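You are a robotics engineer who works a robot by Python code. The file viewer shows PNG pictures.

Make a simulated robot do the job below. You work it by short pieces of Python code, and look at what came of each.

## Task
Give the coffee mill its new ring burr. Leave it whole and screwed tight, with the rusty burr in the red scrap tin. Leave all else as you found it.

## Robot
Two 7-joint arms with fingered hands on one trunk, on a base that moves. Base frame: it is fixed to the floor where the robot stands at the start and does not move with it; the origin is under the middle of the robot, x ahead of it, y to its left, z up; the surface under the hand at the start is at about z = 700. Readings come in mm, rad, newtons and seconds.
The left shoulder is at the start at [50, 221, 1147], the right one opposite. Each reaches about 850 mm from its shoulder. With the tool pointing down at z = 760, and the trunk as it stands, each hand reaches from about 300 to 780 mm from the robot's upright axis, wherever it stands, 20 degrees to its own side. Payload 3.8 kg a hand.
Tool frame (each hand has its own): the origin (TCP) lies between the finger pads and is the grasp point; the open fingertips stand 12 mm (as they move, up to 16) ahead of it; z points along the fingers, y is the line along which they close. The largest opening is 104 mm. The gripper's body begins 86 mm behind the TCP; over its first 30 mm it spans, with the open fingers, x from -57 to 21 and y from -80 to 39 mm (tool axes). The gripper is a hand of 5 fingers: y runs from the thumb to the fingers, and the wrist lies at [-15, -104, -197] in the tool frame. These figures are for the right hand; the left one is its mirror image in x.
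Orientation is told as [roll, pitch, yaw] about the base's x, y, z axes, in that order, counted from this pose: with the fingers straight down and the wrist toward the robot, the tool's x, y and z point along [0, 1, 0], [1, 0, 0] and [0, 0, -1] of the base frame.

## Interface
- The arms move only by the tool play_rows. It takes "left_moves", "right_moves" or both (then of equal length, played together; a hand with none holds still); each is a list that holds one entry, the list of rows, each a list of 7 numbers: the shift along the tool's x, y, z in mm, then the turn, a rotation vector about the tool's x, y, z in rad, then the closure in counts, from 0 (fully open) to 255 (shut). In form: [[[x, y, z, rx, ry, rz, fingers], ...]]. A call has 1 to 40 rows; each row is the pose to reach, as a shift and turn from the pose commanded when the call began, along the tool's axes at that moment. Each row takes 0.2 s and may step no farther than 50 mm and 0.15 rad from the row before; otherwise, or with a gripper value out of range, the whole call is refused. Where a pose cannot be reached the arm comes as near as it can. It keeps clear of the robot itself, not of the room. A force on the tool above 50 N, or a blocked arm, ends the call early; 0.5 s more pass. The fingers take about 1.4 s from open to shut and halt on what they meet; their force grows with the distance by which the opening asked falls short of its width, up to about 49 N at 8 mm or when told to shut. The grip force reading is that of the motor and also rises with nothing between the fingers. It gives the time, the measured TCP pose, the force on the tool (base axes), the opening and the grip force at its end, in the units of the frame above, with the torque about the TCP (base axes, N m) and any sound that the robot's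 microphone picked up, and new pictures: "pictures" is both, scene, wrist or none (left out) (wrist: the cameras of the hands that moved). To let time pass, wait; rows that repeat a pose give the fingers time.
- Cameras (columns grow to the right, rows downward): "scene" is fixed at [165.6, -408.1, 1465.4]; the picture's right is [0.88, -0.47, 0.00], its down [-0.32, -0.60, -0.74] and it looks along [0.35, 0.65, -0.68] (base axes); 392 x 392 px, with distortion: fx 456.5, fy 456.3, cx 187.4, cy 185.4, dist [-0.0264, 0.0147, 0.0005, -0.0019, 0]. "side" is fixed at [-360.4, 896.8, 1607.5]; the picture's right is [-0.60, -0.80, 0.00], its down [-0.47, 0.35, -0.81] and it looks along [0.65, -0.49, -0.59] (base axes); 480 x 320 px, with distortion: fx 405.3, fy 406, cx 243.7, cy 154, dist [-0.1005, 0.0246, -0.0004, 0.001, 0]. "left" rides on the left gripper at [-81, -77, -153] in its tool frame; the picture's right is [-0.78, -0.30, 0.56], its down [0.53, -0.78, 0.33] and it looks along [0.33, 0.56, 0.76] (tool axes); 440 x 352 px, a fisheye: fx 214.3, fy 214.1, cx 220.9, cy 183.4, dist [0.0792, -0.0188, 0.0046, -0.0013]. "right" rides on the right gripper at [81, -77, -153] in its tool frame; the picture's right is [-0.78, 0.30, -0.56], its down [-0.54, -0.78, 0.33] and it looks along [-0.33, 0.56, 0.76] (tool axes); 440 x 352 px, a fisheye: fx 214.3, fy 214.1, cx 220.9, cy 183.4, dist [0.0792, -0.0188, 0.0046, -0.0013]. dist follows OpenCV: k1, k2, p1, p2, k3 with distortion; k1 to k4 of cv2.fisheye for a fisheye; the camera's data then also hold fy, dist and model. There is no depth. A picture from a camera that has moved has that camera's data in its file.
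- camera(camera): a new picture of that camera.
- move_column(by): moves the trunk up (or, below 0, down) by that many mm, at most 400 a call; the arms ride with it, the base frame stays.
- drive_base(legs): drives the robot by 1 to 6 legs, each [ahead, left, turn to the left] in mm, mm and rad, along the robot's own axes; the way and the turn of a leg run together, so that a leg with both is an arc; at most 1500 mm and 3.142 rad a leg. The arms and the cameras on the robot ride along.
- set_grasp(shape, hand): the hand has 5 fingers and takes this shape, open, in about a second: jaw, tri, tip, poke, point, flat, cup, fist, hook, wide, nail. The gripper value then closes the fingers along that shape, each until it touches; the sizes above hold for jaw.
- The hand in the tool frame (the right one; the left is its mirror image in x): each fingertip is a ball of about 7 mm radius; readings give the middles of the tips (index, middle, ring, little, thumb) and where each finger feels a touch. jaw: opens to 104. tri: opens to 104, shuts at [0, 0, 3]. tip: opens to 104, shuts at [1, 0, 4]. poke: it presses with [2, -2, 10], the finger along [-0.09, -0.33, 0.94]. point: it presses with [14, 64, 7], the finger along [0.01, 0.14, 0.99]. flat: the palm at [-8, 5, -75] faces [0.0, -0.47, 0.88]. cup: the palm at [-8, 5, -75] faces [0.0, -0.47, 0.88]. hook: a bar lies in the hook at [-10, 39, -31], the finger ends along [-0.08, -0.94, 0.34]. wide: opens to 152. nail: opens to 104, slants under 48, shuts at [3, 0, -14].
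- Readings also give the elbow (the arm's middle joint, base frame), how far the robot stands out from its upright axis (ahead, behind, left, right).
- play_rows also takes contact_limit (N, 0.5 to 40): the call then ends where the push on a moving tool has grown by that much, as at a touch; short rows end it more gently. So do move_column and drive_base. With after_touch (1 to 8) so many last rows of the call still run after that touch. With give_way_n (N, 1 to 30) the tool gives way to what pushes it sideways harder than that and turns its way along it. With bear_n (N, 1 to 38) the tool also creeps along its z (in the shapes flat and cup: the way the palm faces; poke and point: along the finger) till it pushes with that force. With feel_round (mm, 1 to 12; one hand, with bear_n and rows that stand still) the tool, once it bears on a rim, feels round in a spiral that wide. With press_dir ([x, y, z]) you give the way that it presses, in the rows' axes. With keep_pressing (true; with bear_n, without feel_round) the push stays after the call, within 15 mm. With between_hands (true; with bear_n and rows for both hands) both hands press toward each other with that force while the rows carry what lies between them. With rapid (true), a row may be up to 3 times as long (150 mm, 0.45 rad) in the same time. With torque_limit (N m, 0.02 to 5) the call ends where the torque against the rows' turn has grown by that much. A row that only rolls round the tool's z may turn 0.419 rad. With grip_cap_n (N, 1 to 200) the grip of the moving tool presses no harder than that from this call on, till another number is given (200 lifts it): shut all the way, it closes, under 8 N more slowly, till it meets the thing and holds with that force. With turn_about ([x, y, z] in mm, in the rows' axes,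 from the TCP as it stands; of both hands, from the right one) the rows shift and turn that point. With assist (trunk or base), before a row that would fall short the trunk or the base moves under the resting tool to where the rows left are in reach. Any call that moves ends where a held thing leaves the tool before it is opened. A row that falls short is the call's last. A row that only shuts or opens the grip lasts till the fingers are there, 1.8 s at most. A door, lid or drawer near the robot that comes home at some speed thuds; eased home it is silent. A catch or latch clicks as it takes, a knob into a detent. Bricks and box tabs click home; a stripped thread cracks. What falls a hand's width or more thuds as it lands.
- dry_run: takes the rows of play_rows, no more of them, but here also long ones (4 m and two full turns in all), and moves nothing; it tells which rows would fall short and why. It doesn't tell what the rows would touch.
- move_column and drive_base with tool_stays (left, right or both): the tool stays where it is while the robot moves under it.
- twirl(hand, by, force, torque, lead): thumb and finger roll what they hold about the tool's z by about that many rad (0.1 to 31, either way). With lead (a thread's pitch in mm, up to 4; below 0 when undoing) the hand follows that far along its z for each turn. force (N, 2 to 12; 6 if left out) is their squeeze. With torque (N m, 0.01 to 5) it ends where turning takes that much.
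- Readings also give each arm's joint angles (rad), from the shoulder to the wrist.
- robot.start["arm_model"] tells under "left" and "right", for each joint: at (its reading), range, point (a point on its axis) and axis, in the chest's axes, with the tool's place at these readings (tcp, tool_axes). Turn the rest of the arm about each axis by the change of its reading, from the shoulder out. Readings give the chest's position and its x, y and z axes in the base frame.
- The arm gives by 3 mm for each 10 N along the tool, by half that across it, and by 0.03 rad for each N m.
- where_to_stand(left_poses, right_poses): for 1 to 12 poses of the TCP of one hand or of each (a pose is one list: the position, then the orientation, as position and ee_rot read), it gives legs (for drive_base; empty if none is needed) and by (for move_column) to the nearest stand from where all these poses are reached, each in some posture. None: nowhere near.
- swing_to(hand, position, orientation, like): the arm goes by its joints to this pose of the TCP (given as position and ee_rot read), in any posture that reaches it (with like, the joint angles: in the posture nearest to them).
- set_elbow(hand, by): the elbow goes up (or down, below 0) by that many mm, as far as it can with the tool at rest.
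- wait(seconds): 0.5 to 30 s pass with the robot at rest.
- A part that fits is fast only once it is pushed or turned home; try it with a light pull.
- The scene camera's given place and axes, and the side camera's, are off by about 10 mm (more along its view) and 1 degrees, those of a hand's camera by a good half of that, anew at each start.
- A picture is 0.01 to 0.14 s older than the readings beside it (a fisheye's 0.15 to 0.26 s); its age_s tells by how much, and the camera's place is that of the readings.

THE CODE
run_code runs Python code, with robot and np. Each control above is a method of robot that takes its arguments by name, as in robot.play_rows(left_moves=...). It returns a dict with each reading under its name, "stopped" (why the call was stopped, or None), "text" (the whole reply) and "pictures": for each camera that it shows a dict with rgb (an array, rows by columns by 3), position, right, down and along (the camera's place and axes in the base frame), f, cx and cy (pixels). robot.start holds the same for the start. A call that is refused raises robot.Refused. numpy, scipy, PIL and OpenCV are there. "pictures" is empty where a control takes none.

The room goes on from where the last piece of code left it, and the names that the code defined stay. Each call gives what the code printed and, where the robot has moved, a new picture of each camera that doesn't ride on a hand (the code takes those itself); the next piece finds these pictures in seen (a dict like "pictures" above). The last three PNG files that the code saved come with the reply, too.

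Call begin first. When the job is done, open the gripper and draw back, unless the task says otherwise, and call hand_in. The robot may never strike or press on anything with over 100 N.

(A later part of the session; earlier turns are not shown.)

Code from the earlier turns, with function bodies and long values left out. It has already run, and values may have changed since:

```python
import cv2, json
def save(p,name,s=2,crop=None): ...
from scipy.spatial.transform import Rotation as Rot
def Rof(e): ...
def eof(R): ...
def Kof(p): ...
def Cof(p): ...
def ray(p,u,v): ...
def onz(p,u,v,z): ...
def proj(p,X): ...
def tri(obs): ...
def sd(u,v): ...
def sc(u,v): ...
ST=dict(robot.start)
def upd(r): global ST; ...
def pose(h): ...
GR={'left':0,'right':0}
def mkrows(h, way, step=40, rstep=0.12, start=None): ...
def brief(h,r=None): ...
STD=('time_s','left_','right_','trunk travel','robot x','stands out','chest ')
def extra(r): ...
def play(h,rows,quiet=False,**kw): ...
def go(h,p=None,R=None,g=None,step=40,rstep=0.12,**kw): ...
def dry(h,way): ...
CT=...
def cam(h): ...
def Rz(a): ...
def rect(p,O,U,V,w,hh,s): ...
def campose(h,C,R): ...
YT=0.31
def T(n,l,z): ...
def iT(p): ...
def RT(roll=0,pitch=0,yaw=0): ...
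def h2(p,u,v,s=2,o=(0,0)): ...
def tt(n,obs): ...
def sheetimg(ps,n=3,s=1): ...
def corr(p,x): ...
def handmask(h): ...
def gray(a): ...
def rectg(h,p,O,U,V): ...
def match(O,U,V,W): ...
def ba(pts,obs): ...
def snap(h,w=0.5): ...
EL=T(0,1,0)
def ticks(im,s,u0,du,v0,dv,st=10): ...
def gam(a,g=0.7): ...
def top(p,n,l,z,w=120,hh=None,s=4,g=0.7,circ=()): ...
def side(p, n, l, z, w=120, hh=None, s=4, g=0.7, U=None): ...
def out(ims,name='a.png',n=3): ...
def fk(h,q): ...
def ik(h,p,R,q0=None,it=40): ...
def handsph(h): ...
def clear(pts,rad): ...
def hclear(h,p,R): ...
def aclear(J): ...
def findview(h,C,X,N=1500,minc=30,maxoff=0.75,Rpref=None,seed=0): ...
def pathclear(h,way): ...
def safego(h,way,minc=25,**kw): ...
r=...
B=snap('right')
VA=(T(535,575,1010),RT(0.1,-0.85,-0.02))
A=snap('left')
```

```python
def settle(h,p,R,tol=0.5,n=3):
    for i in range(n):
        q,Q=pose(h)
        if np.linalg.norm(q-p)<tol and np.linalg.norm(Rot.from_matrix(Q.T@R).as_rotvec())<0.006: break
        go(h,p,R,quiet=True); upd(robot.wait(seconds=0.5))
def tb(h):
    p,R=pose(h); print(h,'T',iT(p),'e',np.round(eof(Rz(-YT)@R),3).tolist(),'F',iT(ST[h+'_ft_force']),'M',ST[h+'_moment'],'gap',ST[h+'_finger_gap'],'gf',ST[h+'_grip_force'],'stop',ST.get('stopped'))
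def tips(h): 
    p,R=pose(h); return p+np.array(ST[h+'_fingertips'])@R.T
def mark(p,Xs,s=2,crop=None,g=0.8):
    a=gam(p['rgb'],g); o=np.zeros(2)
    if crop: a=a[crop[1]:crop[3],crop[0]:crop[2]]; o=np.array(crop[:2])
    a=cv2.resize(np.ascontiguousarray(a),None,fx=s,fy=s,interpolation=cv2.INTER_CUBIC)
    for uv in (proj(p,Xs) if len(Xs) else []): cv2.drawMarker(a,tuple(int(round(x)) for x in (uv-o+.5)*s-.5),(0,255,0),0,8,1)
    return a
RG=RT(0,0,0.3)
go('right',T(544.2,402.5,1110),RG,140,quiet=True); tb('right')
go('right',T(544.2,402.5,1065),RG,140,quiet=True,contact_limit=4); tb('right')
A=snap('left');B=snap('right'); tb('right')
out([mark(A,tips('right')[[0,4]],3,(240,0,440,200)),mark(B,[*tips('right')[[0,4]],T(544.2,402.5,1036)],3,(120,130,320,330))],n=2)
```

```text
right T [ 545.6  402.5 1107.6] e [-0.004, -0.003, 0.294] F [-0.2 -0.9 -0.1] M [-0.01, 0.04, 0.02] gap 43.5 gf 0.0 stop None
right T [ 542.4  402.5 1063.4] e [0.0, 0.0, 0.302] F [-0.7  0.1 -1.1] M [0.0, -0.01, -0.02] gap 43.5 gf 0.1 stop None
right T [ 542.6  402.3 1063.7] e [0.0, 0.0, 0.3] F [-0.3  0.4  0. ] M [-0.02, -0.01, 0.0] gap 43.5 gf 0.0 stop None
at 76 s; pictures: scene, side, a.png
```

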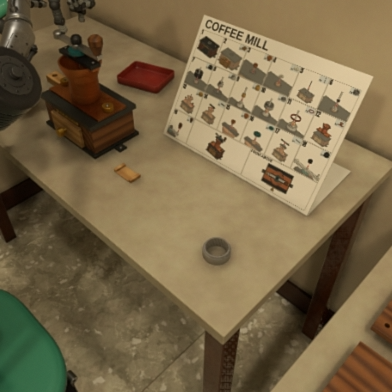

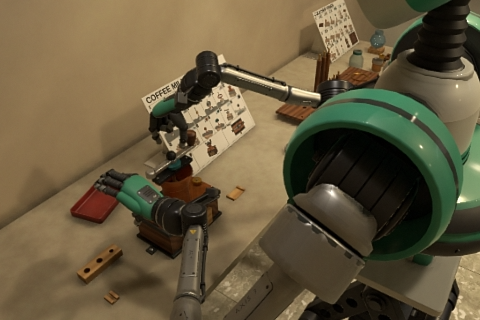

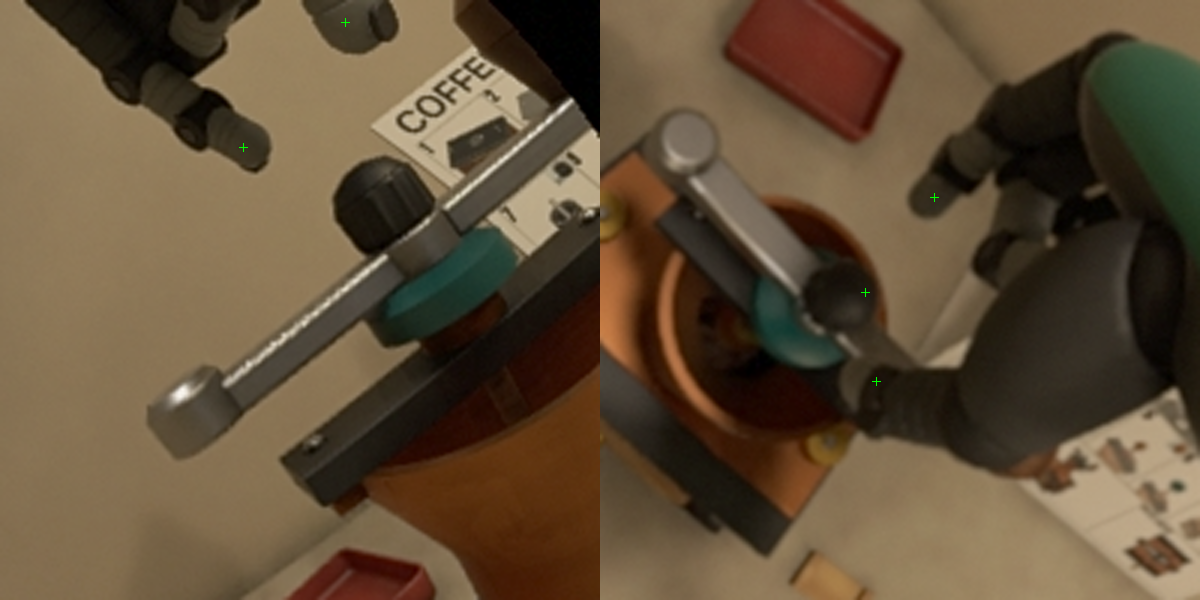

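```python
def mv(h,n,l,z,R=None,g=None,w=0.5,**kw):
    r=go(h,T(n,l,z),R,g,quiet=True,**kw); s=r.get('stopped')
    if w: upd(robot.wait(seconds=w)); ST['stopped']=s
    tb(h); 
    for ln in r['text'].split('\n'):
        if (not ln.startswith(STD) and 'joints allow' not in ln) or 'touch' in ln: print('   >',ln)
    return r
mv('right',544.2,402.5,1050,RG)
mv('right',544.2,402.5,1028,RG,contact_limit=3)
mv('right',544.2,402.5,1028,RG)
def look(c=(544.2,402.5,1010),w=130,s=5):
    global A,B
    A=snap('left',0.5);B=snap('right',0)
    out([side(A,*c,w,w,s),side(B,*c,w,w,s)],n=2)
look()
```

```text
right T [ 545.   402.7 1050.6] e [0.001, -0.001, 0.303] F [ 0.8 -0.2  0. ] M [0.02, 0.0, 0.03] gap 43.5 gf 0.0 stop None
right T [ 544.1  402.1 1026.8] e [0.0, -0.002, 0.302] F [0.2 0.  0. ] M [-0.02, 0.02, 0.03] gap 43.5 gf 0.0 stop None
right T [ 545.8  402.4 1029. ] e [-0.001, 0.0, 0.302] F [ 0.2 -0.1  0. ] M [0.02, 0.0, 0.0] gap 43.5 gf 0.0 stop None
at 80 s; pictures: scene, side, a.png
```

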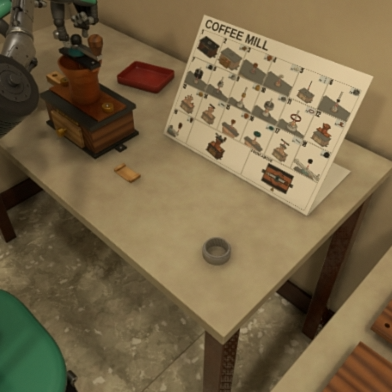

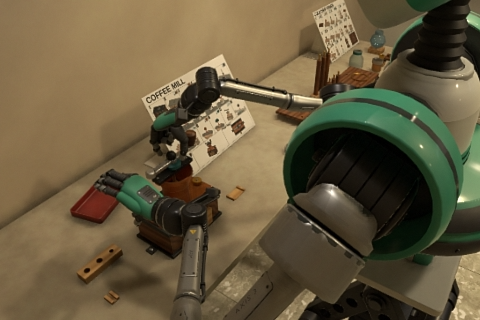

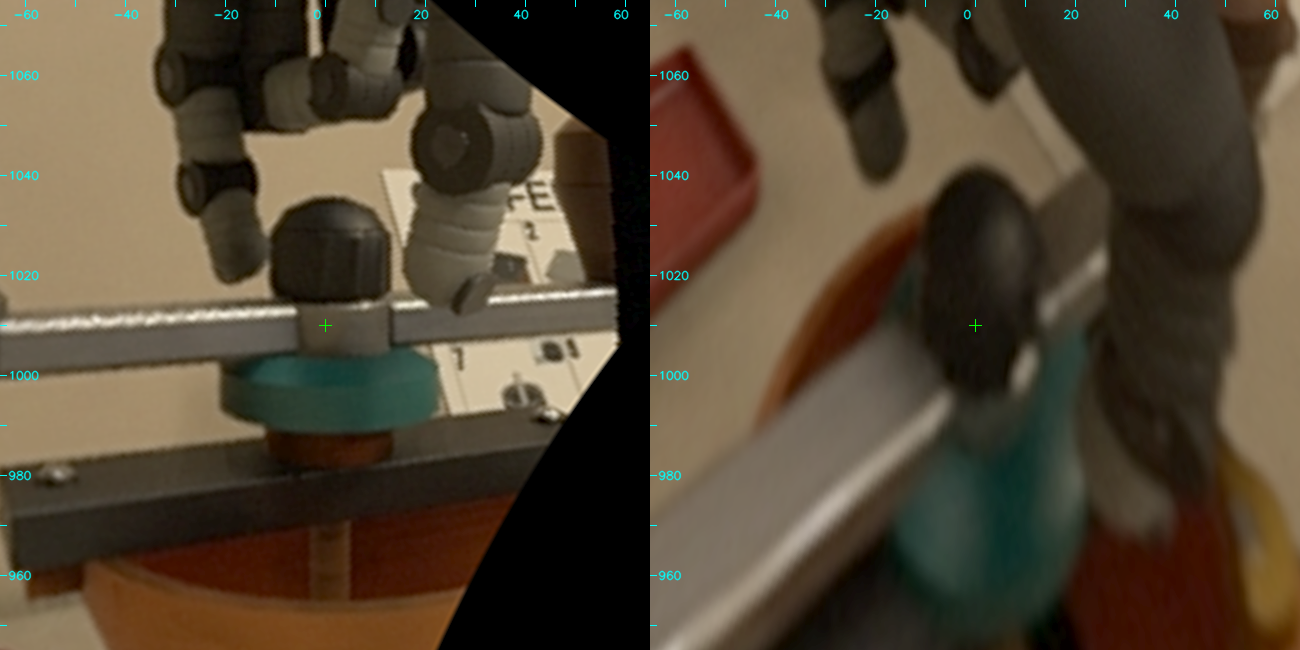

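```python
AX=np.array([543.9,401.8])
CMD={}
def resync(h): CMD[h]=pose(h)
def play(h,rows,quiet=True,**kw):
    kw.setdefault('pictures','none')
    r=upd(robot.play_rows(**{h+'_moves':[rows]},**kw)); GR[h]=rows[-1][6]
    if r.get('stopped') or any(k in kw for k in('bear_n','give_way_n','assist')) or 'short' in r['text']:
        s=r.get('stopped'); resync(h)
    else:
        p,R=CMD[h]; CMD[h]=(p+R@rows[-1][:3],R@Rot.from_rotvec(rows[-1][3:6]).as_matrix())
    if not quiet: tb(h); ex(r)
    return r
def ex(r):
    for ln in r['text'].split('\n'):
        if (not ln.startswith(STD) and 'joints allow' not in ln) or 'touch' in ln: print('   >',ln)
_mk=mkrows
def mkrows(h,way,step=40,rstep=0.12,start=None): return _mk(h,way,step,rstep,start or CMD[h])
resync('left'); CMD['right']=(T(544.8,402.4,1028.3),RG)
def tb(h):
    p,R=pose(h); print(h,'T',iT(p),'d',iT(p-CMD[h][0]),'e',np.round(eof(Rz(-YT)@R),3).tolist(),'F',iT(ST[h+'_ft_force']),'M',ST[h+'_moment'],'gap',ST[h+'_finger_gap'],'gf',ST[h+'_grip_force'],'stop',ST.get('stopped'))
mv('right',*AX,1028,RG)
r=upd(robot.twirl(hand='right',by=-2.0,force=8,lead=-1.25)); tb('right'); ex(r)
look()
```

```text
right T [ 543.8  404.1 1028.7] d [-0.1  2.3  0.7] e [0.001, 0.001, 0.301] F [0.4 0.1 0.5] M [-0.02, 0.03, 0.01] gap 43.5 gf 0.1 stop None
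right T [ 538.6  412.7 1038.5] d [-5.3 10.9 10.5] e [0.041, 0.0, 1.236] F [-2.5 -1.   1.1] M [-0.05, 0.04, -0.04] gap 1.1 gf 8.4 stop the grip shut on nothing
   > fingers rolled: -2.007
   > strokes: 2
   > stopped: the grip shut on nothing
at 99 s; pictures: scene, side, a.png
```

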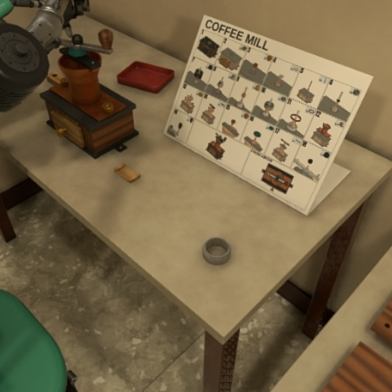

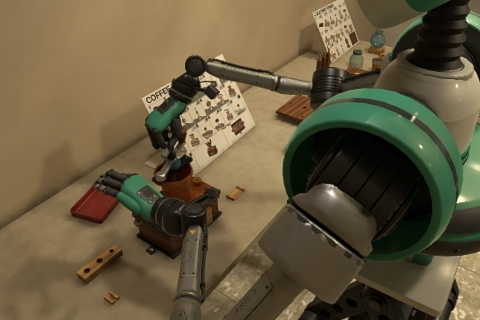

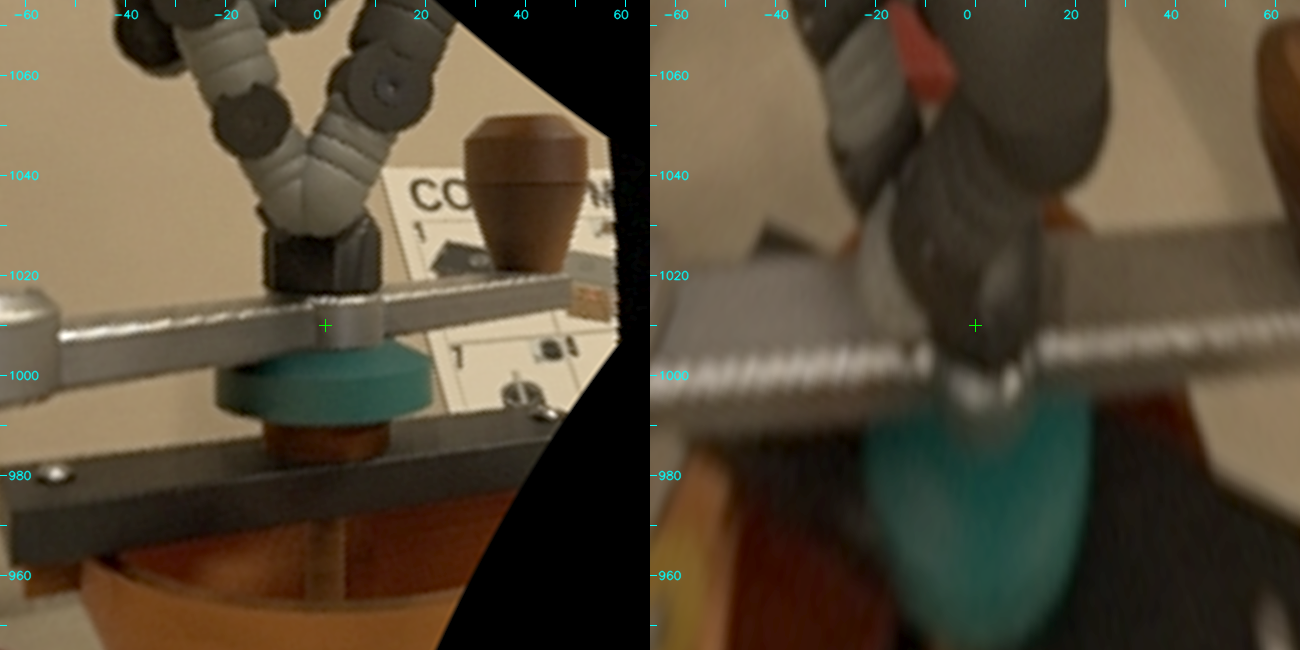

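```python
print(r['text'])
resync('right'); GR['right']=255
p=iT(CMD['right'][0])
mv('right',p[0],p[1],1060,None,140)
mv('right',*AX,1090,RG,140)
A=snap('left');B=snap('right',0)
out([side(A,*AX,1010,130,130,5),top(B,*AX,1015,200,200,3.25)],n=2)
```

```text
time_s: 98.4
left_position: [333.2, 709.8, 1009.1]
left_ee_rot: [0.109, -0.849, 0.283]
left_ft_force: [-0.7, -0.2, -1.2]
left_moment: [0.0, 0.02, 0.02]
left_finger_gap: 103.6
left_grip_force: 0.1
left_shape: jaw
left_fingertips: [[-5.8, 58.2, 2.8], [11.0, 59.1, 3.8], [27.9, 60.3, -0.4], [43.6, 57.0, -18.9], [-0.4, -58.3, 1.5]]
left_joint angles: [0.363, 0.845, -0.984, 1.934, -0.834, -0.97, 1.63]
left_elbow: [-151.3, 808.5, 1133.4]
right_position: [387.0, 557.3, 1038.5]
right_ee_rot: [0.041, 0.0, 1.546]
right_ft_force: [-2.1, -1.7, 1.1]
right_moment: [-0.05, 0.04, -0.04]
right_finger_gap: 1.1
right_grip_force: 8.4
right_shape: tip
right_fingertips: [[2.4, -0.5, 2.9], [-9.4, -3.5, -55.7], [-24.2, -6.3, -63.4], [-36.7, -6.9, -67.7], [3.6, -7.1, 2.0]]
right_joint angles: [0.948, 0.234, -0.801, 1.255, 1.152, -1.306, -0.564]
right_elbow: [208.4, 200.8, 1169.2]
trunk travel left (down, up): [-394.0, 62.0]
robot x, y, heading: [-120.8, 374.3, 0.31]
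stands out: [607.0, 350.0, 500.0, 362.0]
chest position: [-144.8, 368.5, 1324.3]
chest axes: [[0.9527, 0.3036, -0.0111], [-0.3036, 0.9528, -0.0001], [0.0106, 0.0034, 0.9999]]
fingers rolled: -2.007
strokes: 2
stopped: the grip shut on nothing
right T [ 539.1  414.2 1059. ] d [ 0.1  0.6 -1. ] e [0.04, 0.0, 1.234] F [0.1 0.3 0.6] M [0.0, -0.01, 0.0] gap 46.1 gf 0.1 stop None
right T [ 544.9  402.3 1090. ] d [1.  0.5 0. ] e [-0.003, -0.002, 0.303] F [ 0.3 -0.5  0.3] M [0.02, 0.01, -0.01] gap 46.3 gf 0.1 stop None
at 104 s; pictures: scene, side, a.png
```

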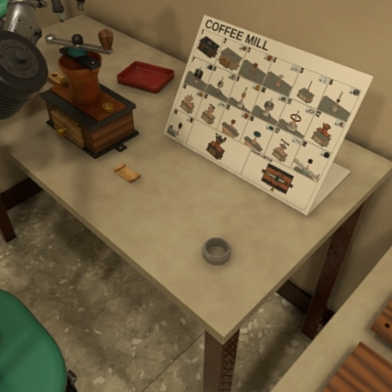

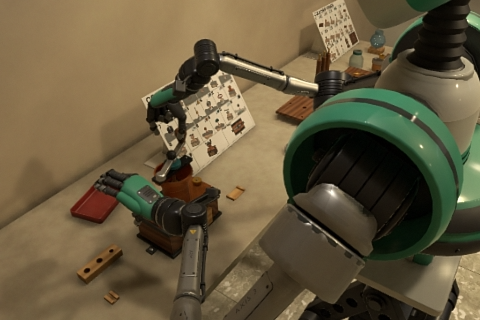

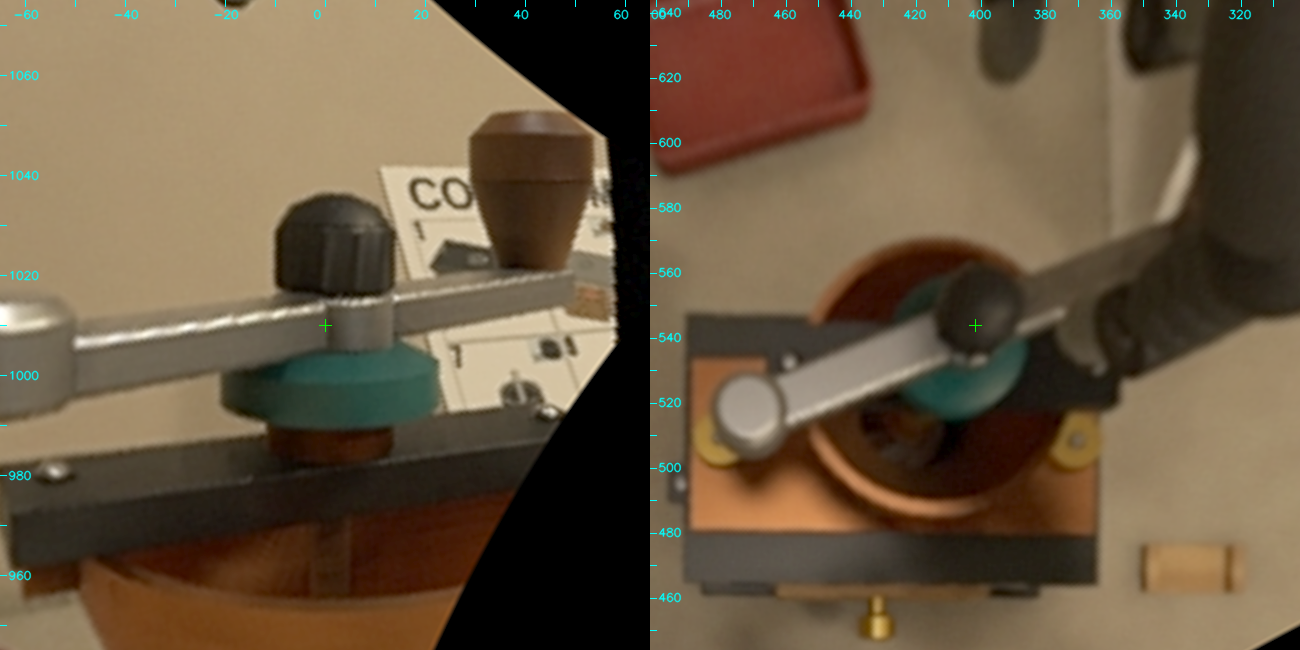

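```python
mv('right',*AX,1110,RG,0)
r=upd(robot.set_grasp(shape='tri',hand='right')); print(r['right_fingertips'],r['right_finger_gap'])
for g in (60,120,160,190,140):
    r=go('right',None,None,g,quiet=True); print(g,r['right_finger_gap'],r['right_fingertips'])
mv('right',*AX,1065,RG,140)
look((*AX,1030))
```

```text
right T [ 545.5  401.5 1110.2] d [ 1.6 -0.3  0.2] e [-0.003, -0.002, 0.303] F [ 0.4 -0.   0.5] M [-0.01, 0.0, 0.0] gap 99.4 gf 0.1 stop None
[[7.9, 53.8, 3.2], [-8.3, 54.2, 6.0], [-25.2, -7.2, -55.6], [-35.9, -7.6, -61.4], [-0.2, -58.9, 2.0]] 101.9
60 79.9 [[8.3, 46.1, 4.2], [-9.0, 46.9, 3.9], [-24.7, -5.0, -55.2], [-36.9, -8.3, -61.5], [-0.3, -47.3, 3.2]]
120 53.5 [[9.0, 35.1, 4.2], [-9.1, 33.8, 1.4], [-25.0, -7.3, -54.7], [-36.7, -7.5, -62.4], [0.0, -34.8, 3.0]]
160 38.3 [[8.7, 27.9, 4.0], [-9.2, 27.0, 3.8], [-25.0, -7.3, -54.7], [-35.3, -7.5, -62.1], [-0.3, -26.5, 3.8]]
190 26.3 [[8.5, 19.5, 3.9], [-8.9, 19.8, 3.1], [-25.0, -7.3, -54.7], [-35.3, -7.5, -62.1], [1.4, -16.7, 2.4]]
140 46.3 [[8.8, 30.7, 3.4], [-8.9, 30.7, 4.0], [-25.0, -7.3, -54.7], [-35.3, -7.5, -62.1], [-0.1, -32.2, 2.9]]
right T [ 545.1  400.9 1066.3] d [ 1.2 -0.9  1.3] e [-0.003, -0.002, 0.303] F [ 0.3 -1.   0.5] M [0.0, -0.02, -0.02] gap 46.4 gf 0.0 stop None
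at 113 s; pictures: scene, side, a.png
```

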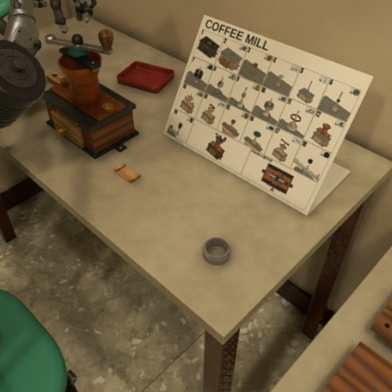

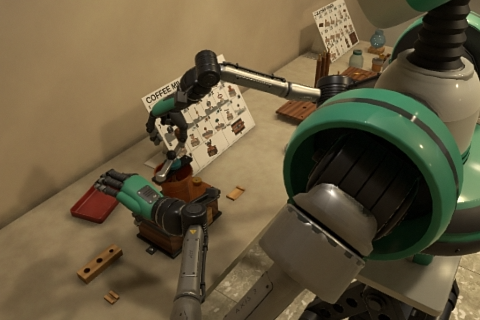

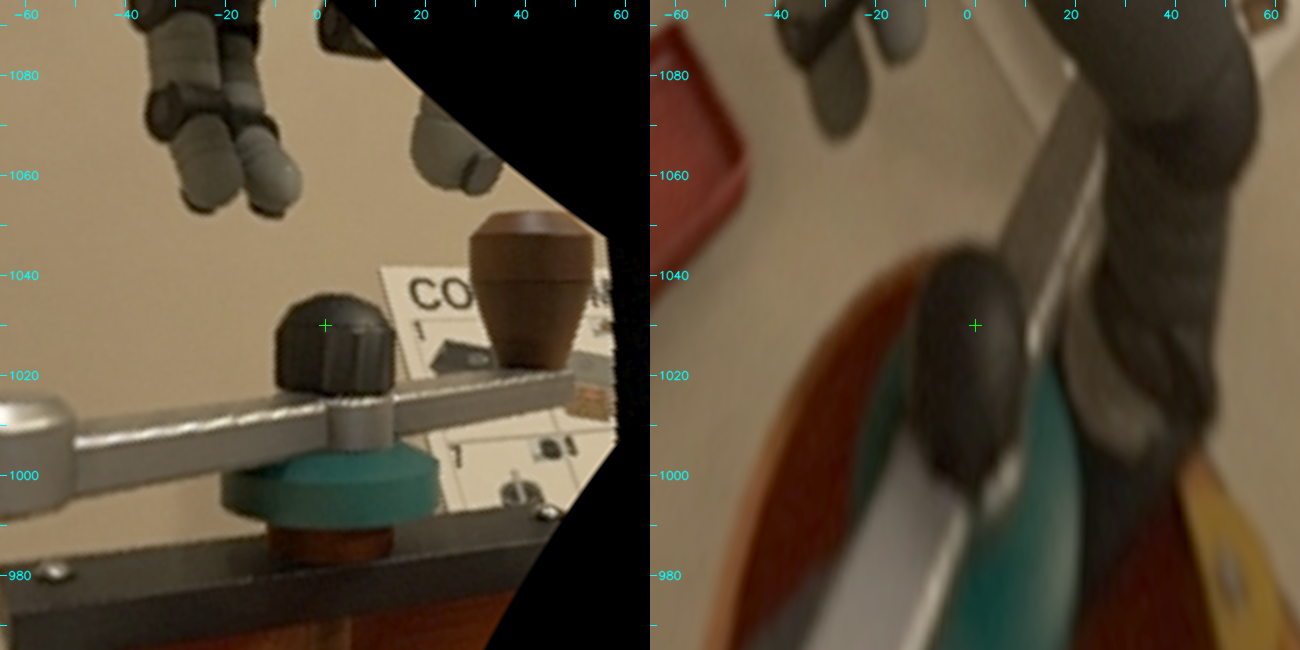

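```python
AX=np.array([543.8,401.6])
def atobj(h,n,l,z,R,off=(0,0)):
    p=T(n,l,z)-R@np.array([off[0],off[1],0.]); return iT(p)
RG=RT(0,0,0.1)
mv('right',*atobj('right',*AX,1028.5,RG,(0,1.5)),RG,140,contact_limit=3)
def grip(h,g=255,cap=None,n=1):
    kw={} if cap is None else {'grip_cap_n':cap}
    r=play(h,[[0,0,0,0,0,0,g]]*n,**kw); upd(robot.wait(seconds=0.5)); tb(h); ex(r); print('   tips',ST[h+'_fingertips']); return r
grip('right',255,20)
look()
```

```text
right T [ 542.9  401.  1028.7] d [ 0.6 -0.5  0.2] e [0.002, 0.001, 0.103] F [-0.1  0.7  0.8] M [0.03, 0.01, 0.01] gap 46.4 gf 0.1 stop None
right T [ 543.4  401.  1028.4] d [ 1.1 -0.4 -0.1] e [0.002, -0.001, 0.103] F [ 1.  -0.3 -0.3] M [-0.02, -0.07, 0.0] gap 16.1 gf 16.7 stop None
   > right_touch: [[7.0, 9.5, 4.5], [-5.0, 11.4, 8.8], -, -, [0.4, -11.9, 3.1]]
   tips [[7.7, 14.0, 4.3], [-8.0, 15.2, 4.2], [-24.3, -6.8, -62.6], [-36.0, -6.9, -67.7], [-0.3, -16.0, 3.0]]
at 118 s; pictures: scene, side, a.png
```

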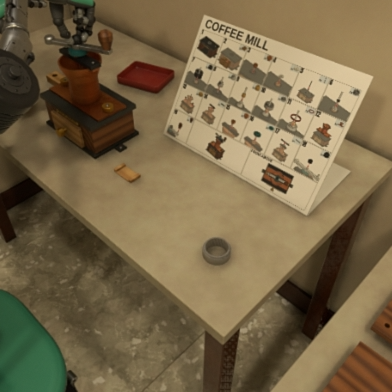

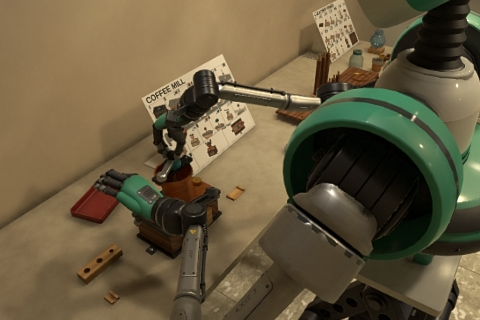

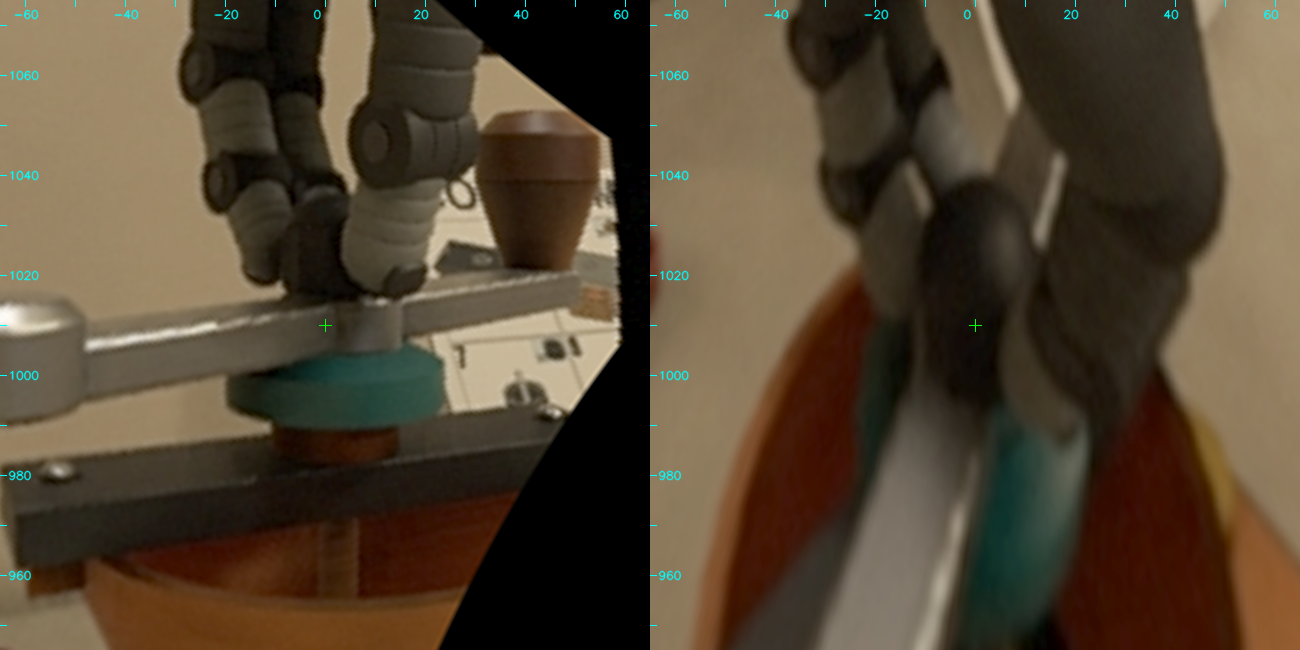

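```python
for i in range(3):
    r=play('right',[[0,0,0,0,0,-0.06*k,255] for k in (1,2,3)]); tb('right'); ex(r)
look()
```

```text
right T [ 543.1  400.7 1028.2] d [ 0.8 -0.7 -0.3] e [0.003, -0.006, 0.284] F [0.4 0.3 1.1] M [0.02, -0.12, 0.02] gap 14.4 gf 19.9 stop None
   > right_touch: [[6.7, 10.5, 2.9], [-5.0, 11.8, 11.5], -, -, [0.0, -10.7, 2.2]]
right T [ 543.4  400.7 1027.4] d [ 1.1 -0.7 -1.1] e [-0.004, 0.001, 0.462] F [-0.2 -0.6 -0.3] M [0.0, 0.0, -0.03] gap 9.3 gf 20.0 stop None
   > right_touch: [[9.4, 8.9, 4.3], [-8.2, 11.1, 3.8], -, -, [2.9, -10.2, 2.1]]
right T [ 542.9  400.7 1027.8] d [ 0.6 -0.8 -0.7] e [-0.0, 0.002, 0.643] F [-0.8 -0.2  0.2] M [-0.03, 0.02, -0.01] gap 8.6 gf 20.2 stop None
   > right_touch: [[8.2, 8.2, 5.0], [-8.5, 11.0, 4.5], -, -, [3.6, -9.8, 1.5]]
at 123 s; pictures: scene, side, a.png
```

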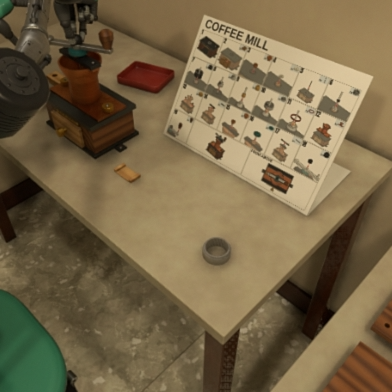

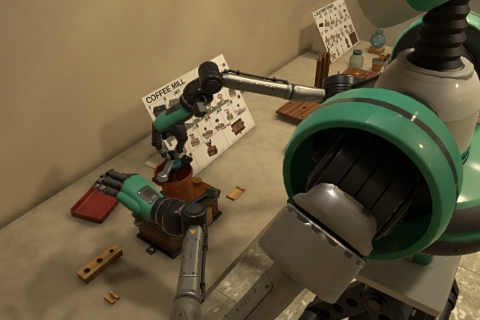

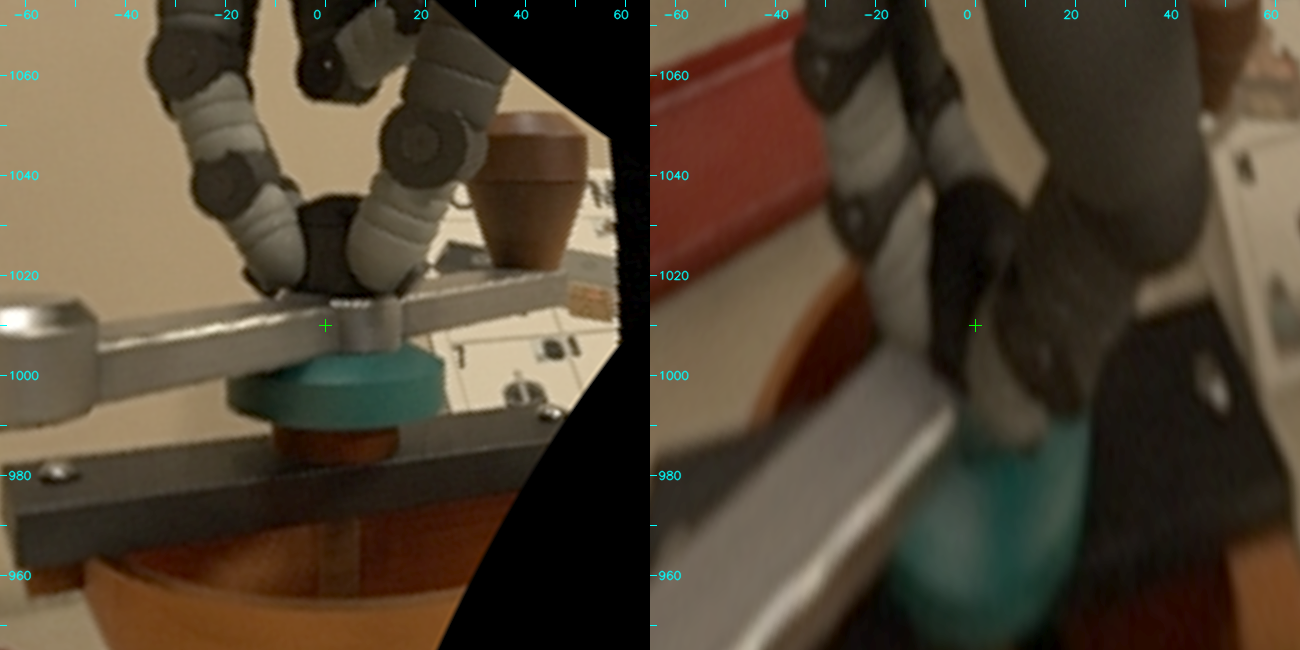

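```python
def Fm(h,n=3):
    r=play(h,[[0,0,0,0,0,0,GR[h]]]*n); return iT(r[h+'_ft_force']),np.array(r[h+'_moment'])
def touch(h):
    for ln in ST['text'].split('\n'):
        if ln.startswith(h+'_touch'): return ln.split(':',1)[1]
def turn(h,c,z,yaw,rs=0.1,**kw):
    return play(h,mkrows(h,[(T(c[0],c[1],z),RT(0,0,yaw),None)],40,rs),**kw)
CN=np.array([543.8,401.6])
play('right',[[0,0,0,0,0,0,160]]); 
turn('right',CN,1029,0.1); grip('right',255,8)
turn('right',CN,1029.3,1.6); print(Fm('right'),touch('right')); tb('right')
turn('right',CN,1031.3,1.6); print(Fm('right'),touch('right')); tb('right')
look()
turn('right',CN,1029.3,1.6); print(Fm('right'),touch('right')); tb('right')
```

```text
right T [ 545.1  399.1 1029. ] d [ 1.3 -2.5  0. ] e [0.004, -0.004, 0.103] F [-0.3  0.3  0. ] M [-0.01, -0.02, -0.01] gap 17.4 gf 6.5 stop None
   > right_touch: [[7.1, 9.5, 3.7], [-6.4, 11.8, 3.1], -, -, [0.2, -13.3, 2.5]]
   tips [[8.5, 14.8, 3.6], [-8.9, 13.9, 2.4], [-25.4, -7.3, -61.3], [-36.5, -7.2, -68.0], [-0.2, -18.1, 2.9]]
(array([0.3, 1.4, 2.4]), array([0.1, 0. , 0. ]))  [[7.4, 9.2, 4.9], [-6.7, 10.0, 11.1], -, -, [0.3, -12.1, 3.3]]
right T [ 543.9  401.5 1030. ] d [ 0.1 -0.1  0.7] e [-0.004, -0.004, 1.602] F [0.3 1.4 2.4] M [0.07, 0.0, 0.0] gap 9.4 gf 7.7 stop None
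(array([ 0.1,  1. , 14.1]), array([0., 0., 0.]))  [[6.2, 8.4, 10.7], [-6.1, 9.0, 10.2], -, -, [1.5, -5.8, 3.7]]
right T [ 543.7  401.5 1038.3] d [-0.1 -0.1  7. ] e [-0.002, -0.008, 1.604] F [ 0.1  1.  14.1] M [0.03, 0.02, 0.01] gap 7.3 gf 7.9 stop None
(array([ 1.9,  0.6, 16.8]), array([-0., -0.,  0.]))  [[7.2, 7.9, 11.0], [-6.2, 7.3, 10.8], -, -, [0.6, -5.9, 4.1]]
right T [ 543.9  401.8 1038.1] d [0.1 0.2 8.8] e [-0.004, -0.006, 1.604] F [ 1.9  0.6 16.8] M [-0.02, -0.01, 0.0] gap 7.0 gf 7.8 stop None
at 136 s; pictures: scene, side, a.png
```

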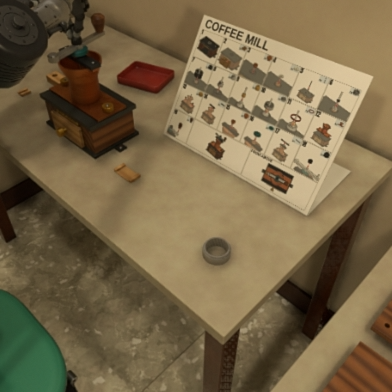

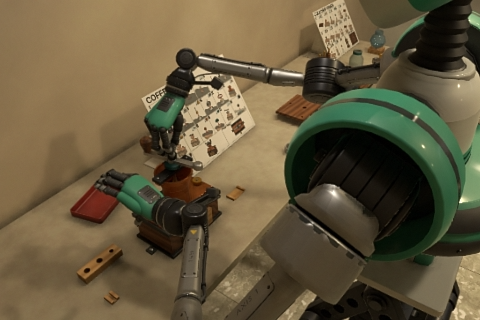

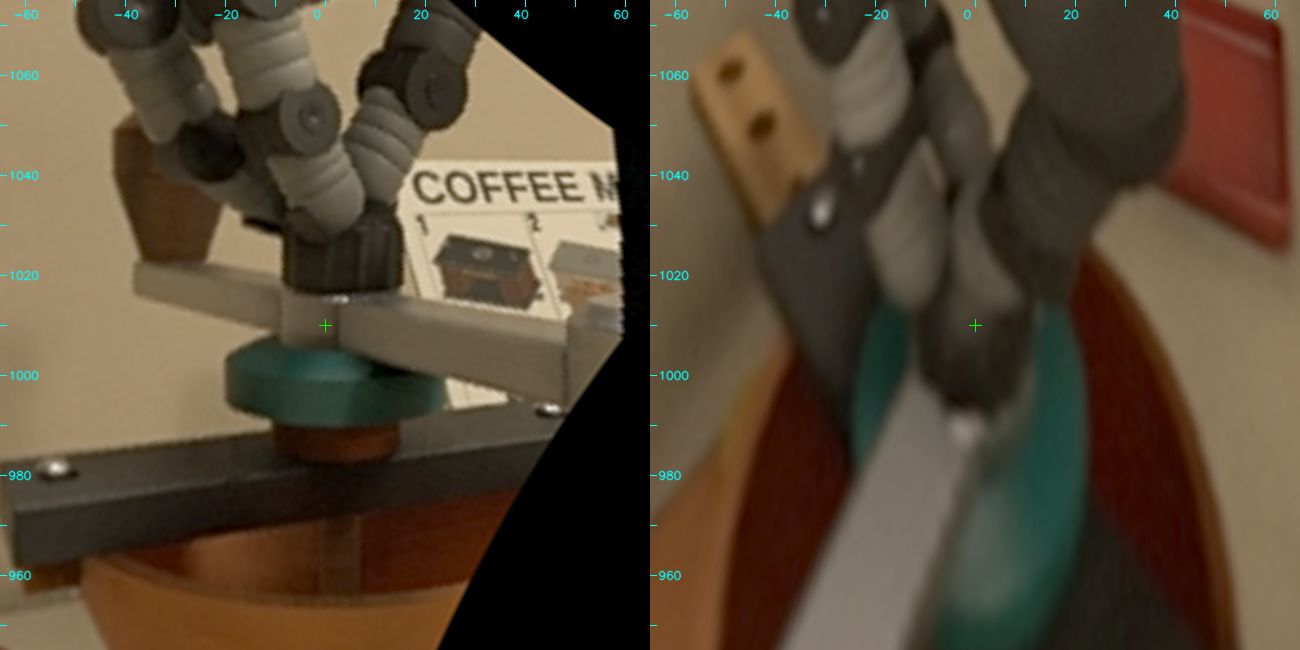

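```python
print(ST['right_joint angles'],ST['right_elbow'],ST['chest position'])
turn('right',CN,1040,1.6); play('right',[[0,0,0,0,0,0,140]]); tb('right')
turn('right',CN,1085,1.6); tb('right')
for y,z in [(0.1,1085),(0.1,1087),(0.6,1085),(1.1,1085),(1.6,1085),(1.6,1087),(1.6,1085),(0.1,1085)]:
    t0=ST['time_s']; turn('right',CN,z,y); tb('right'); print('    ',round(ST['time_s']-t0,1),ST['right_joint angles'],ST['right_elbow'],ST['chest position'])
A=snap('left');B=snap('right',0)
out([side(A,*AX,1010,130,130,5),top(B,*AX,1015,200,200,3.25)],n=2)
```

```text
[1.056, 0.187, -0.836, 1.023, 1.354, -1.408, -1.035] [218.8, 216.9, 1196.0] [-146.0, 366.4, 1324.3]
right T [ 542.9  399.2 1040.3] d [-0.9 -2.4  0.3] e [0.001, 0.0, 1.603] F [ 0.8 -0.5  0.4] M [-0.01, -0.02, 0.0] gap 46.7 gf 0.0 stop None
right T [ 543.4  400.4 1083.6] d [-0.4 -1.2 -1.4] e [0.001, 0.0, 1.601] F [ 0.7 -0.1  0.4] M [0.01, 0.01, 0.02] gap 46.7 gf 0.1 stop None
right T [ 543.7  399.9 1084.9] d [-0.1 -1.7 -0.1] e [0.001, -0.005, 0.103] F [ 0.3  0.2 -0.2] M [0.0, -0.03, 0.03] gap 46.7 gf 0.1 stop None
     3.5 [0.965, 0.253, -0.937, 1.606, 0.436, -1.538, 0.826] [211.4, 192.9, 1173.8] [-143.7, 368.1, 1324.5]
right T [ 544.4  399.9 1086.4] d [ 0.6 -1.7 -0.6] e [-0.001, -0.003, 0.107] F [0.2 0.4 0.5] M [0.02, 0.02, 0.02] gap 46.7 gf 0.1 stop None
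     0.4 [0.969, 0.253, -0.935, 1.606, 0.438, -1.541, 0.822] [210.3, 194.3, 1172.0] [-143.7, 367.9, 1324.5]
right T [ 543.8  400.4 1085.5] d [-0.  -1.2  0.5] e [-0.0, 0.004, 0.6] F [0.1 0.1 0.7] M [0.02, 0.0, 0.01] gap 46.7 gf 0.1 stop None
     1.5 [0.972, 0.333, -0.888, 1.571, 0.759, -1.335, 0.295] [214.5, 169.6, 1175.9] [-143.6, 367.9, 1324.5]
right T [ 544.1  400.5 1085. ] d [ 0.3 -1.1  0. ] e [-0.006, 0.0, 1.104] F [0.5 0.7 0.1] M [0.01, -0.04, -0.05] gap 46.7 gf 0.1 stop None
     1.5 [1.018, 0.319, -0.848, 1.395, 1.126, -1.302, -0.344] [222.3, 176.4, 1186.3] [-143.5, 367.9, 1324.5]
right T [ 544.1  400.9 1083.9] d [ 0.3 -0.7 -1.1] e [-0.002, -0.005, 1.609] F [-0.4  0.1  0.9] M [0.01, 0.0, 0.0] gap 46.7 gf 0.1 stop None
     1.3 [1.119, 0.204, -0.826, 1.08, 1.386, -1.477, -0.967] [229.0, 215.6, 1212.9] [-145.8, 367.9, 1324.8]
right T [ 544.2  400.2 1088.4] d [ 0.4 -1.4  1.4] e [-0.002, -0.002, 1.607] F [0.3 0.4 0.5] M [-0.01, 0.0, 0.01] gap 46.7 gf 0.0 stop None
     0.7 [1.124, 0.204, -0.826, 1.075, 1.386, -1.48, -0.965] [230.2, 213.0, 1213.0] [-145.9, 367.6, 1324.8]
right T [ 544.6  401.1 1084.5] d [ 0.8 -0.5 -0.5] e [-0.002, -0.002, 1.607] F [-1.  -0.2 -0.3] M [0.01, -0.01, -0.05] gap 46.7 gf 0.0 stop None
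     0.6 [1.121, 0.202, -0.826, 1.075, 1.384, -1.477, -0.965] [229.2, 213.9, 1214.1] [-145.9, 367.6, 1324.8]
right T [ 544.8  400.7 1084.6] d [ 1.  -0.9 -0.4] e [0.005, -0.001, 0.1] F [ 0.3 -0.1 -0.1] M [-0.01, 0.0, 0.01] gap 46.7 gf 0.1 stop None
     3.7 [0.979, 0.264, -0.955, 1.604, 0.452, -1.532, 0.841] [212.1, 192.6, 1175.7] [-144.2, 367.8, 1325.4]
at 152 s; pictures: scene, side, a.png
```

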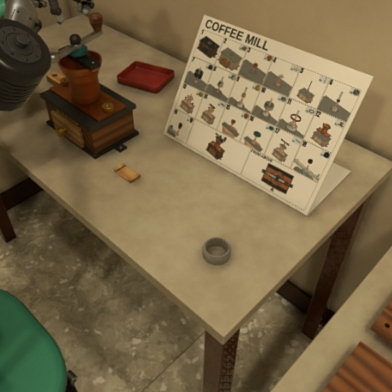

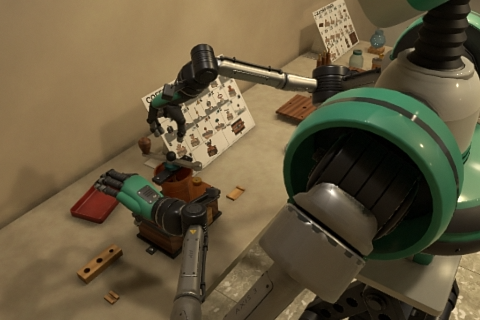

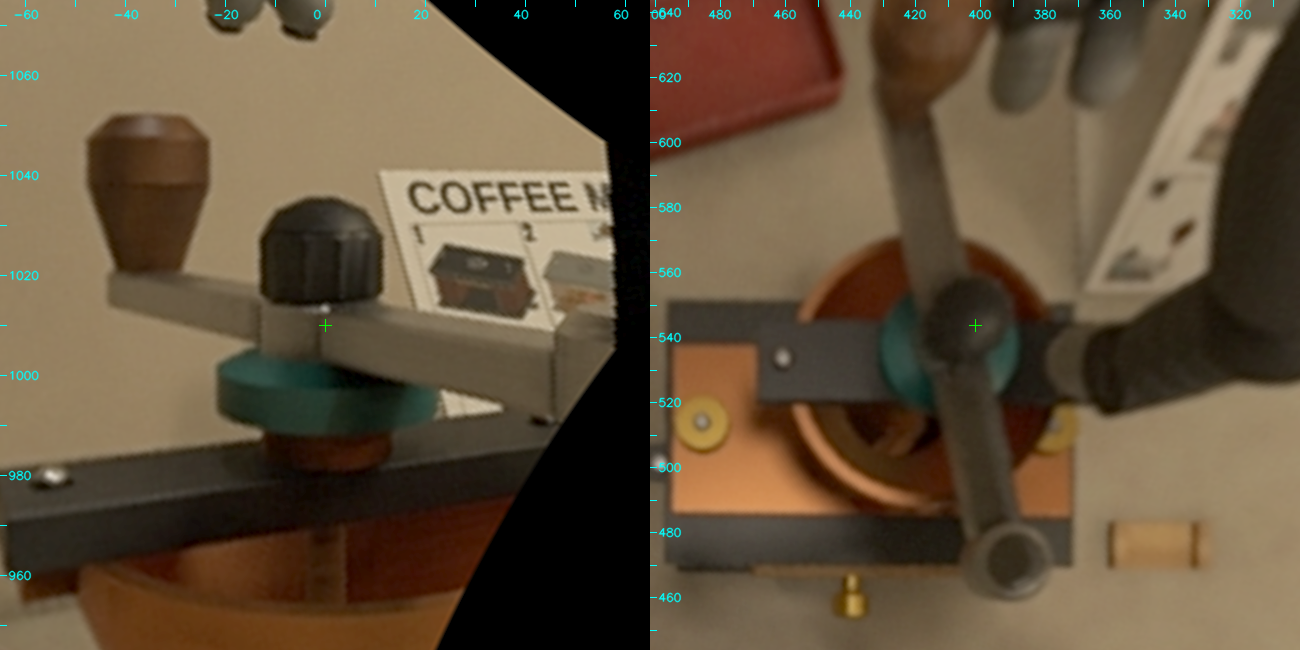

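```python
CMD['right']=(CMD['right'][0]+T(0.3,-1.2,-0.2),CMD['right'][1])
mv('right',*AX,1110,RT(0,0,-0.1),0)
r=upd(robot.set_grasp(shape='nail',hand='right')); print(r['right_fingertips'],r['right_finger_gap'])
for g in (60,120,140,160,180,200,220):
    r=go('right',None,None,g,quiet=True); print(g,r['right_finger_gap'],r['right_fingertips'])
mv('right',*AX,1055,RT(0,0,1.0),190)
A=snap('left'); i1=side(A,*AX,1040,100,100,6)
mv('right',*AX,1110,None,0)
r=upd(robot.set_grasp(shape='tip',hand='right'))
mv('right',*AX,1110,None,185);mv('right',*AX,1055,None,185)
A=snap('left'); i2=side(A,*AX,1040,100,100,6); out([i1,i2],n=2)
```

```text
right T [ 543.6  400.9 1109.7] d [-0.2 -0.7 -0.3] e [0.007, -0.002, -0.097] F [ 0.8  0.9 -0.6] M [-0.01, 0.01, 0.01] gap 98.0 gf 0.2 stop None
[[-0.2, 58.3, 2.1], [-9.5, -3.0, -44.1], [-25.1, -6.1, -55.2], [-35.3, -8.1, -62.6], [0.1, -59.8, 2.6]] 96.3
60 79.9 [[-0.4, 46.4, 3.6], [-8.9, -4.6, -47.2], [-25.1, -6.1, -55.2], [-35.3, -8.1, -62.6], [-0.3, -48.5, 3.8]]
120 55.8 [[1.4, 28.5, -8.4], [-8.5, -4.2, -49.7], [-25.3, -7.2, -57.9], [-35.6, -7.4, -63.7], [0.3, -29.9, -8.1]]
140 46.0 [[2.1, 30.1, -13.7], [-8.5, -3.9, -46.6], [-24.8, -6.7, -55.9], [-35.8, -7.7, -62.0], [1.5, -30.4, -15.6]]
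160 40.0 [[1.5, 25.4, -13.7], [-8.3, -3.6, -46.9], [-24.8, -6.7, -55.9], [-35.8, -7.7, -62.0], [0.8, -27.1, -14.5]]
180 30.3 [[1.9, 21.2, -13.2], [-8.0, -3.6, -46.9], [-24.8, -6.7, -55.9], [-35.8, -7.7, -62.0], [1.7, -22.2, -14.4]]
200 22.3 [[3.2, 17.1, -13.5], [-9.1, -3.7, -46.5], [-24.8, -6.7, -55.9], [-35.8, -7.7, -62.0], [1.3, -20.5, -15.4]]
220 14.1 [[3.0, 14.6, -12.5], [-9.3, -4.2, -46.9], [-25.2, -7.0, -55.3], [-35.4, -7.9, -61.0], [2.3, -15.3, -15.2]]
right T [ 543.6  402.4 1054.9] d [-0.2  0.8 -0.1] e [0.0, -0.004, 1.004] F [-0.1 -0.2 -1. ] M [-0.01, 0.02, 0.0] gap 26.6 gf 0.1 stop None
right T [ 542.5  401.2 1108.8] d [-1.3 -0.4 -1.2] e [0.0, -0.004, 1.002] F [-0.3 -0.  -0.3] M [-0.01, 0.04, 0.02] gap 92.5 gf 0.0 stop None
right T [ 542.5  401.2 1108.6] d [-1.3 -0.4 -1.4] e [0.0, -0.004, 1.002] F [0.6 0.8 0.4] M [0.02, 0.04, 0.03] gap 26.0 gf 0.0 stop None
right T [ 541.6  401.1 1054.5] d [-2.2 -0.5 -0.5] e [0.0, -0.005, 1.004] F [0.  0.  0.1] M [0.04, -0.01, -0.03] gap 26.1 gf 0.0 stop None
at 174 s; pictures: scene, side, a.png
```

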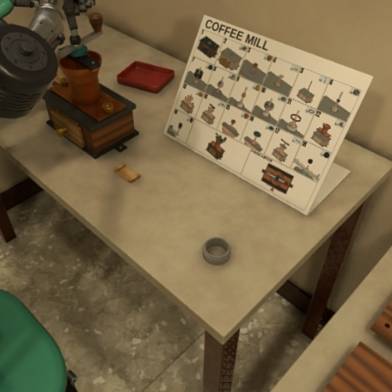

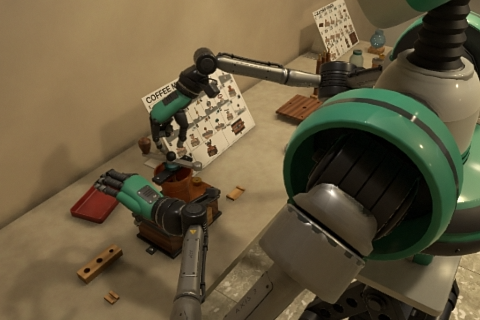

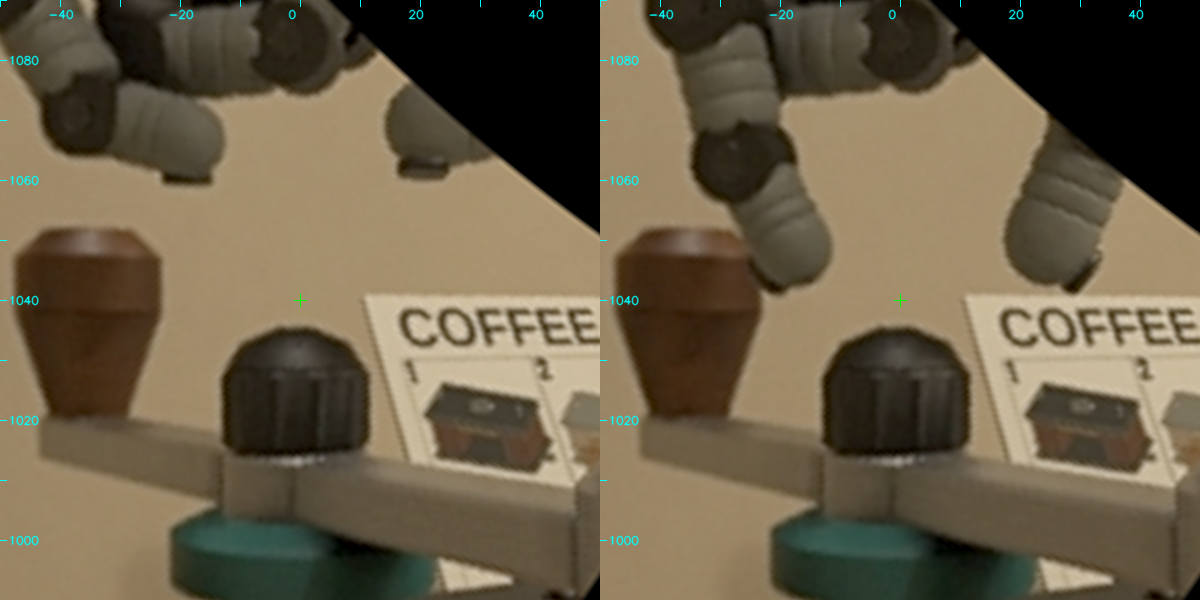

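```python
def ballp(a_): return AX+72*np.array([-np.sin(a_),np.cos(a_)])
print(ballp(1.70))
way=[(T(*AX,1075),None,165),(T(*ballp(1.70),1075),RT(0,0,1.5),165),(T(*ballp(1.70),1045),RT(0,0,1.5),165)]
dry('right',way+[(T(*ballp(a_),1022),RT(0,0,0.3+a_*1.2/1.7),165) for a_ in np.linspace(1.7,0,6)])
play('right',mkrows('right',way)); tb('right')
mv('right',*ballp(1.70),1022,None,165,contact_limit=3)
B=snap('right',0); save(mark(B,tips('right')[[0,4]],3,(100,100,340,352)),'a.png',1)
```

```text
[472.4 392.3]
every row is in reach
right fingertips at the last pose, as now bent (base frame): [[390.0, 630.0, 1017.0], [375.0, 607.0, 1069.0], [382.0, 592.0, 1077.0], [387.0, 583.0, 1083.0], [355.0, 604.0, 1019.0]]
right T [ 472.8  391.6 1044. ] d [ 0.4 -0.7 -1. ] e [0.001, 0.0, 1.503] F [0.1 0.3 1.1] M [0.01, -0.02, 0.0] gap 32.8 gf 0.1 stop None
right T [ 472.3  392.9 1022.5] d [-0.1  0.5  0.5] e [0.001, 0.0, 1.503] F [ 0.2  0.2 -0.5] M [0.01, -0.01, 0.02] gap 32.8 gf 0.2 stop None
at 178 s; pictures: scene, side, a.png
```

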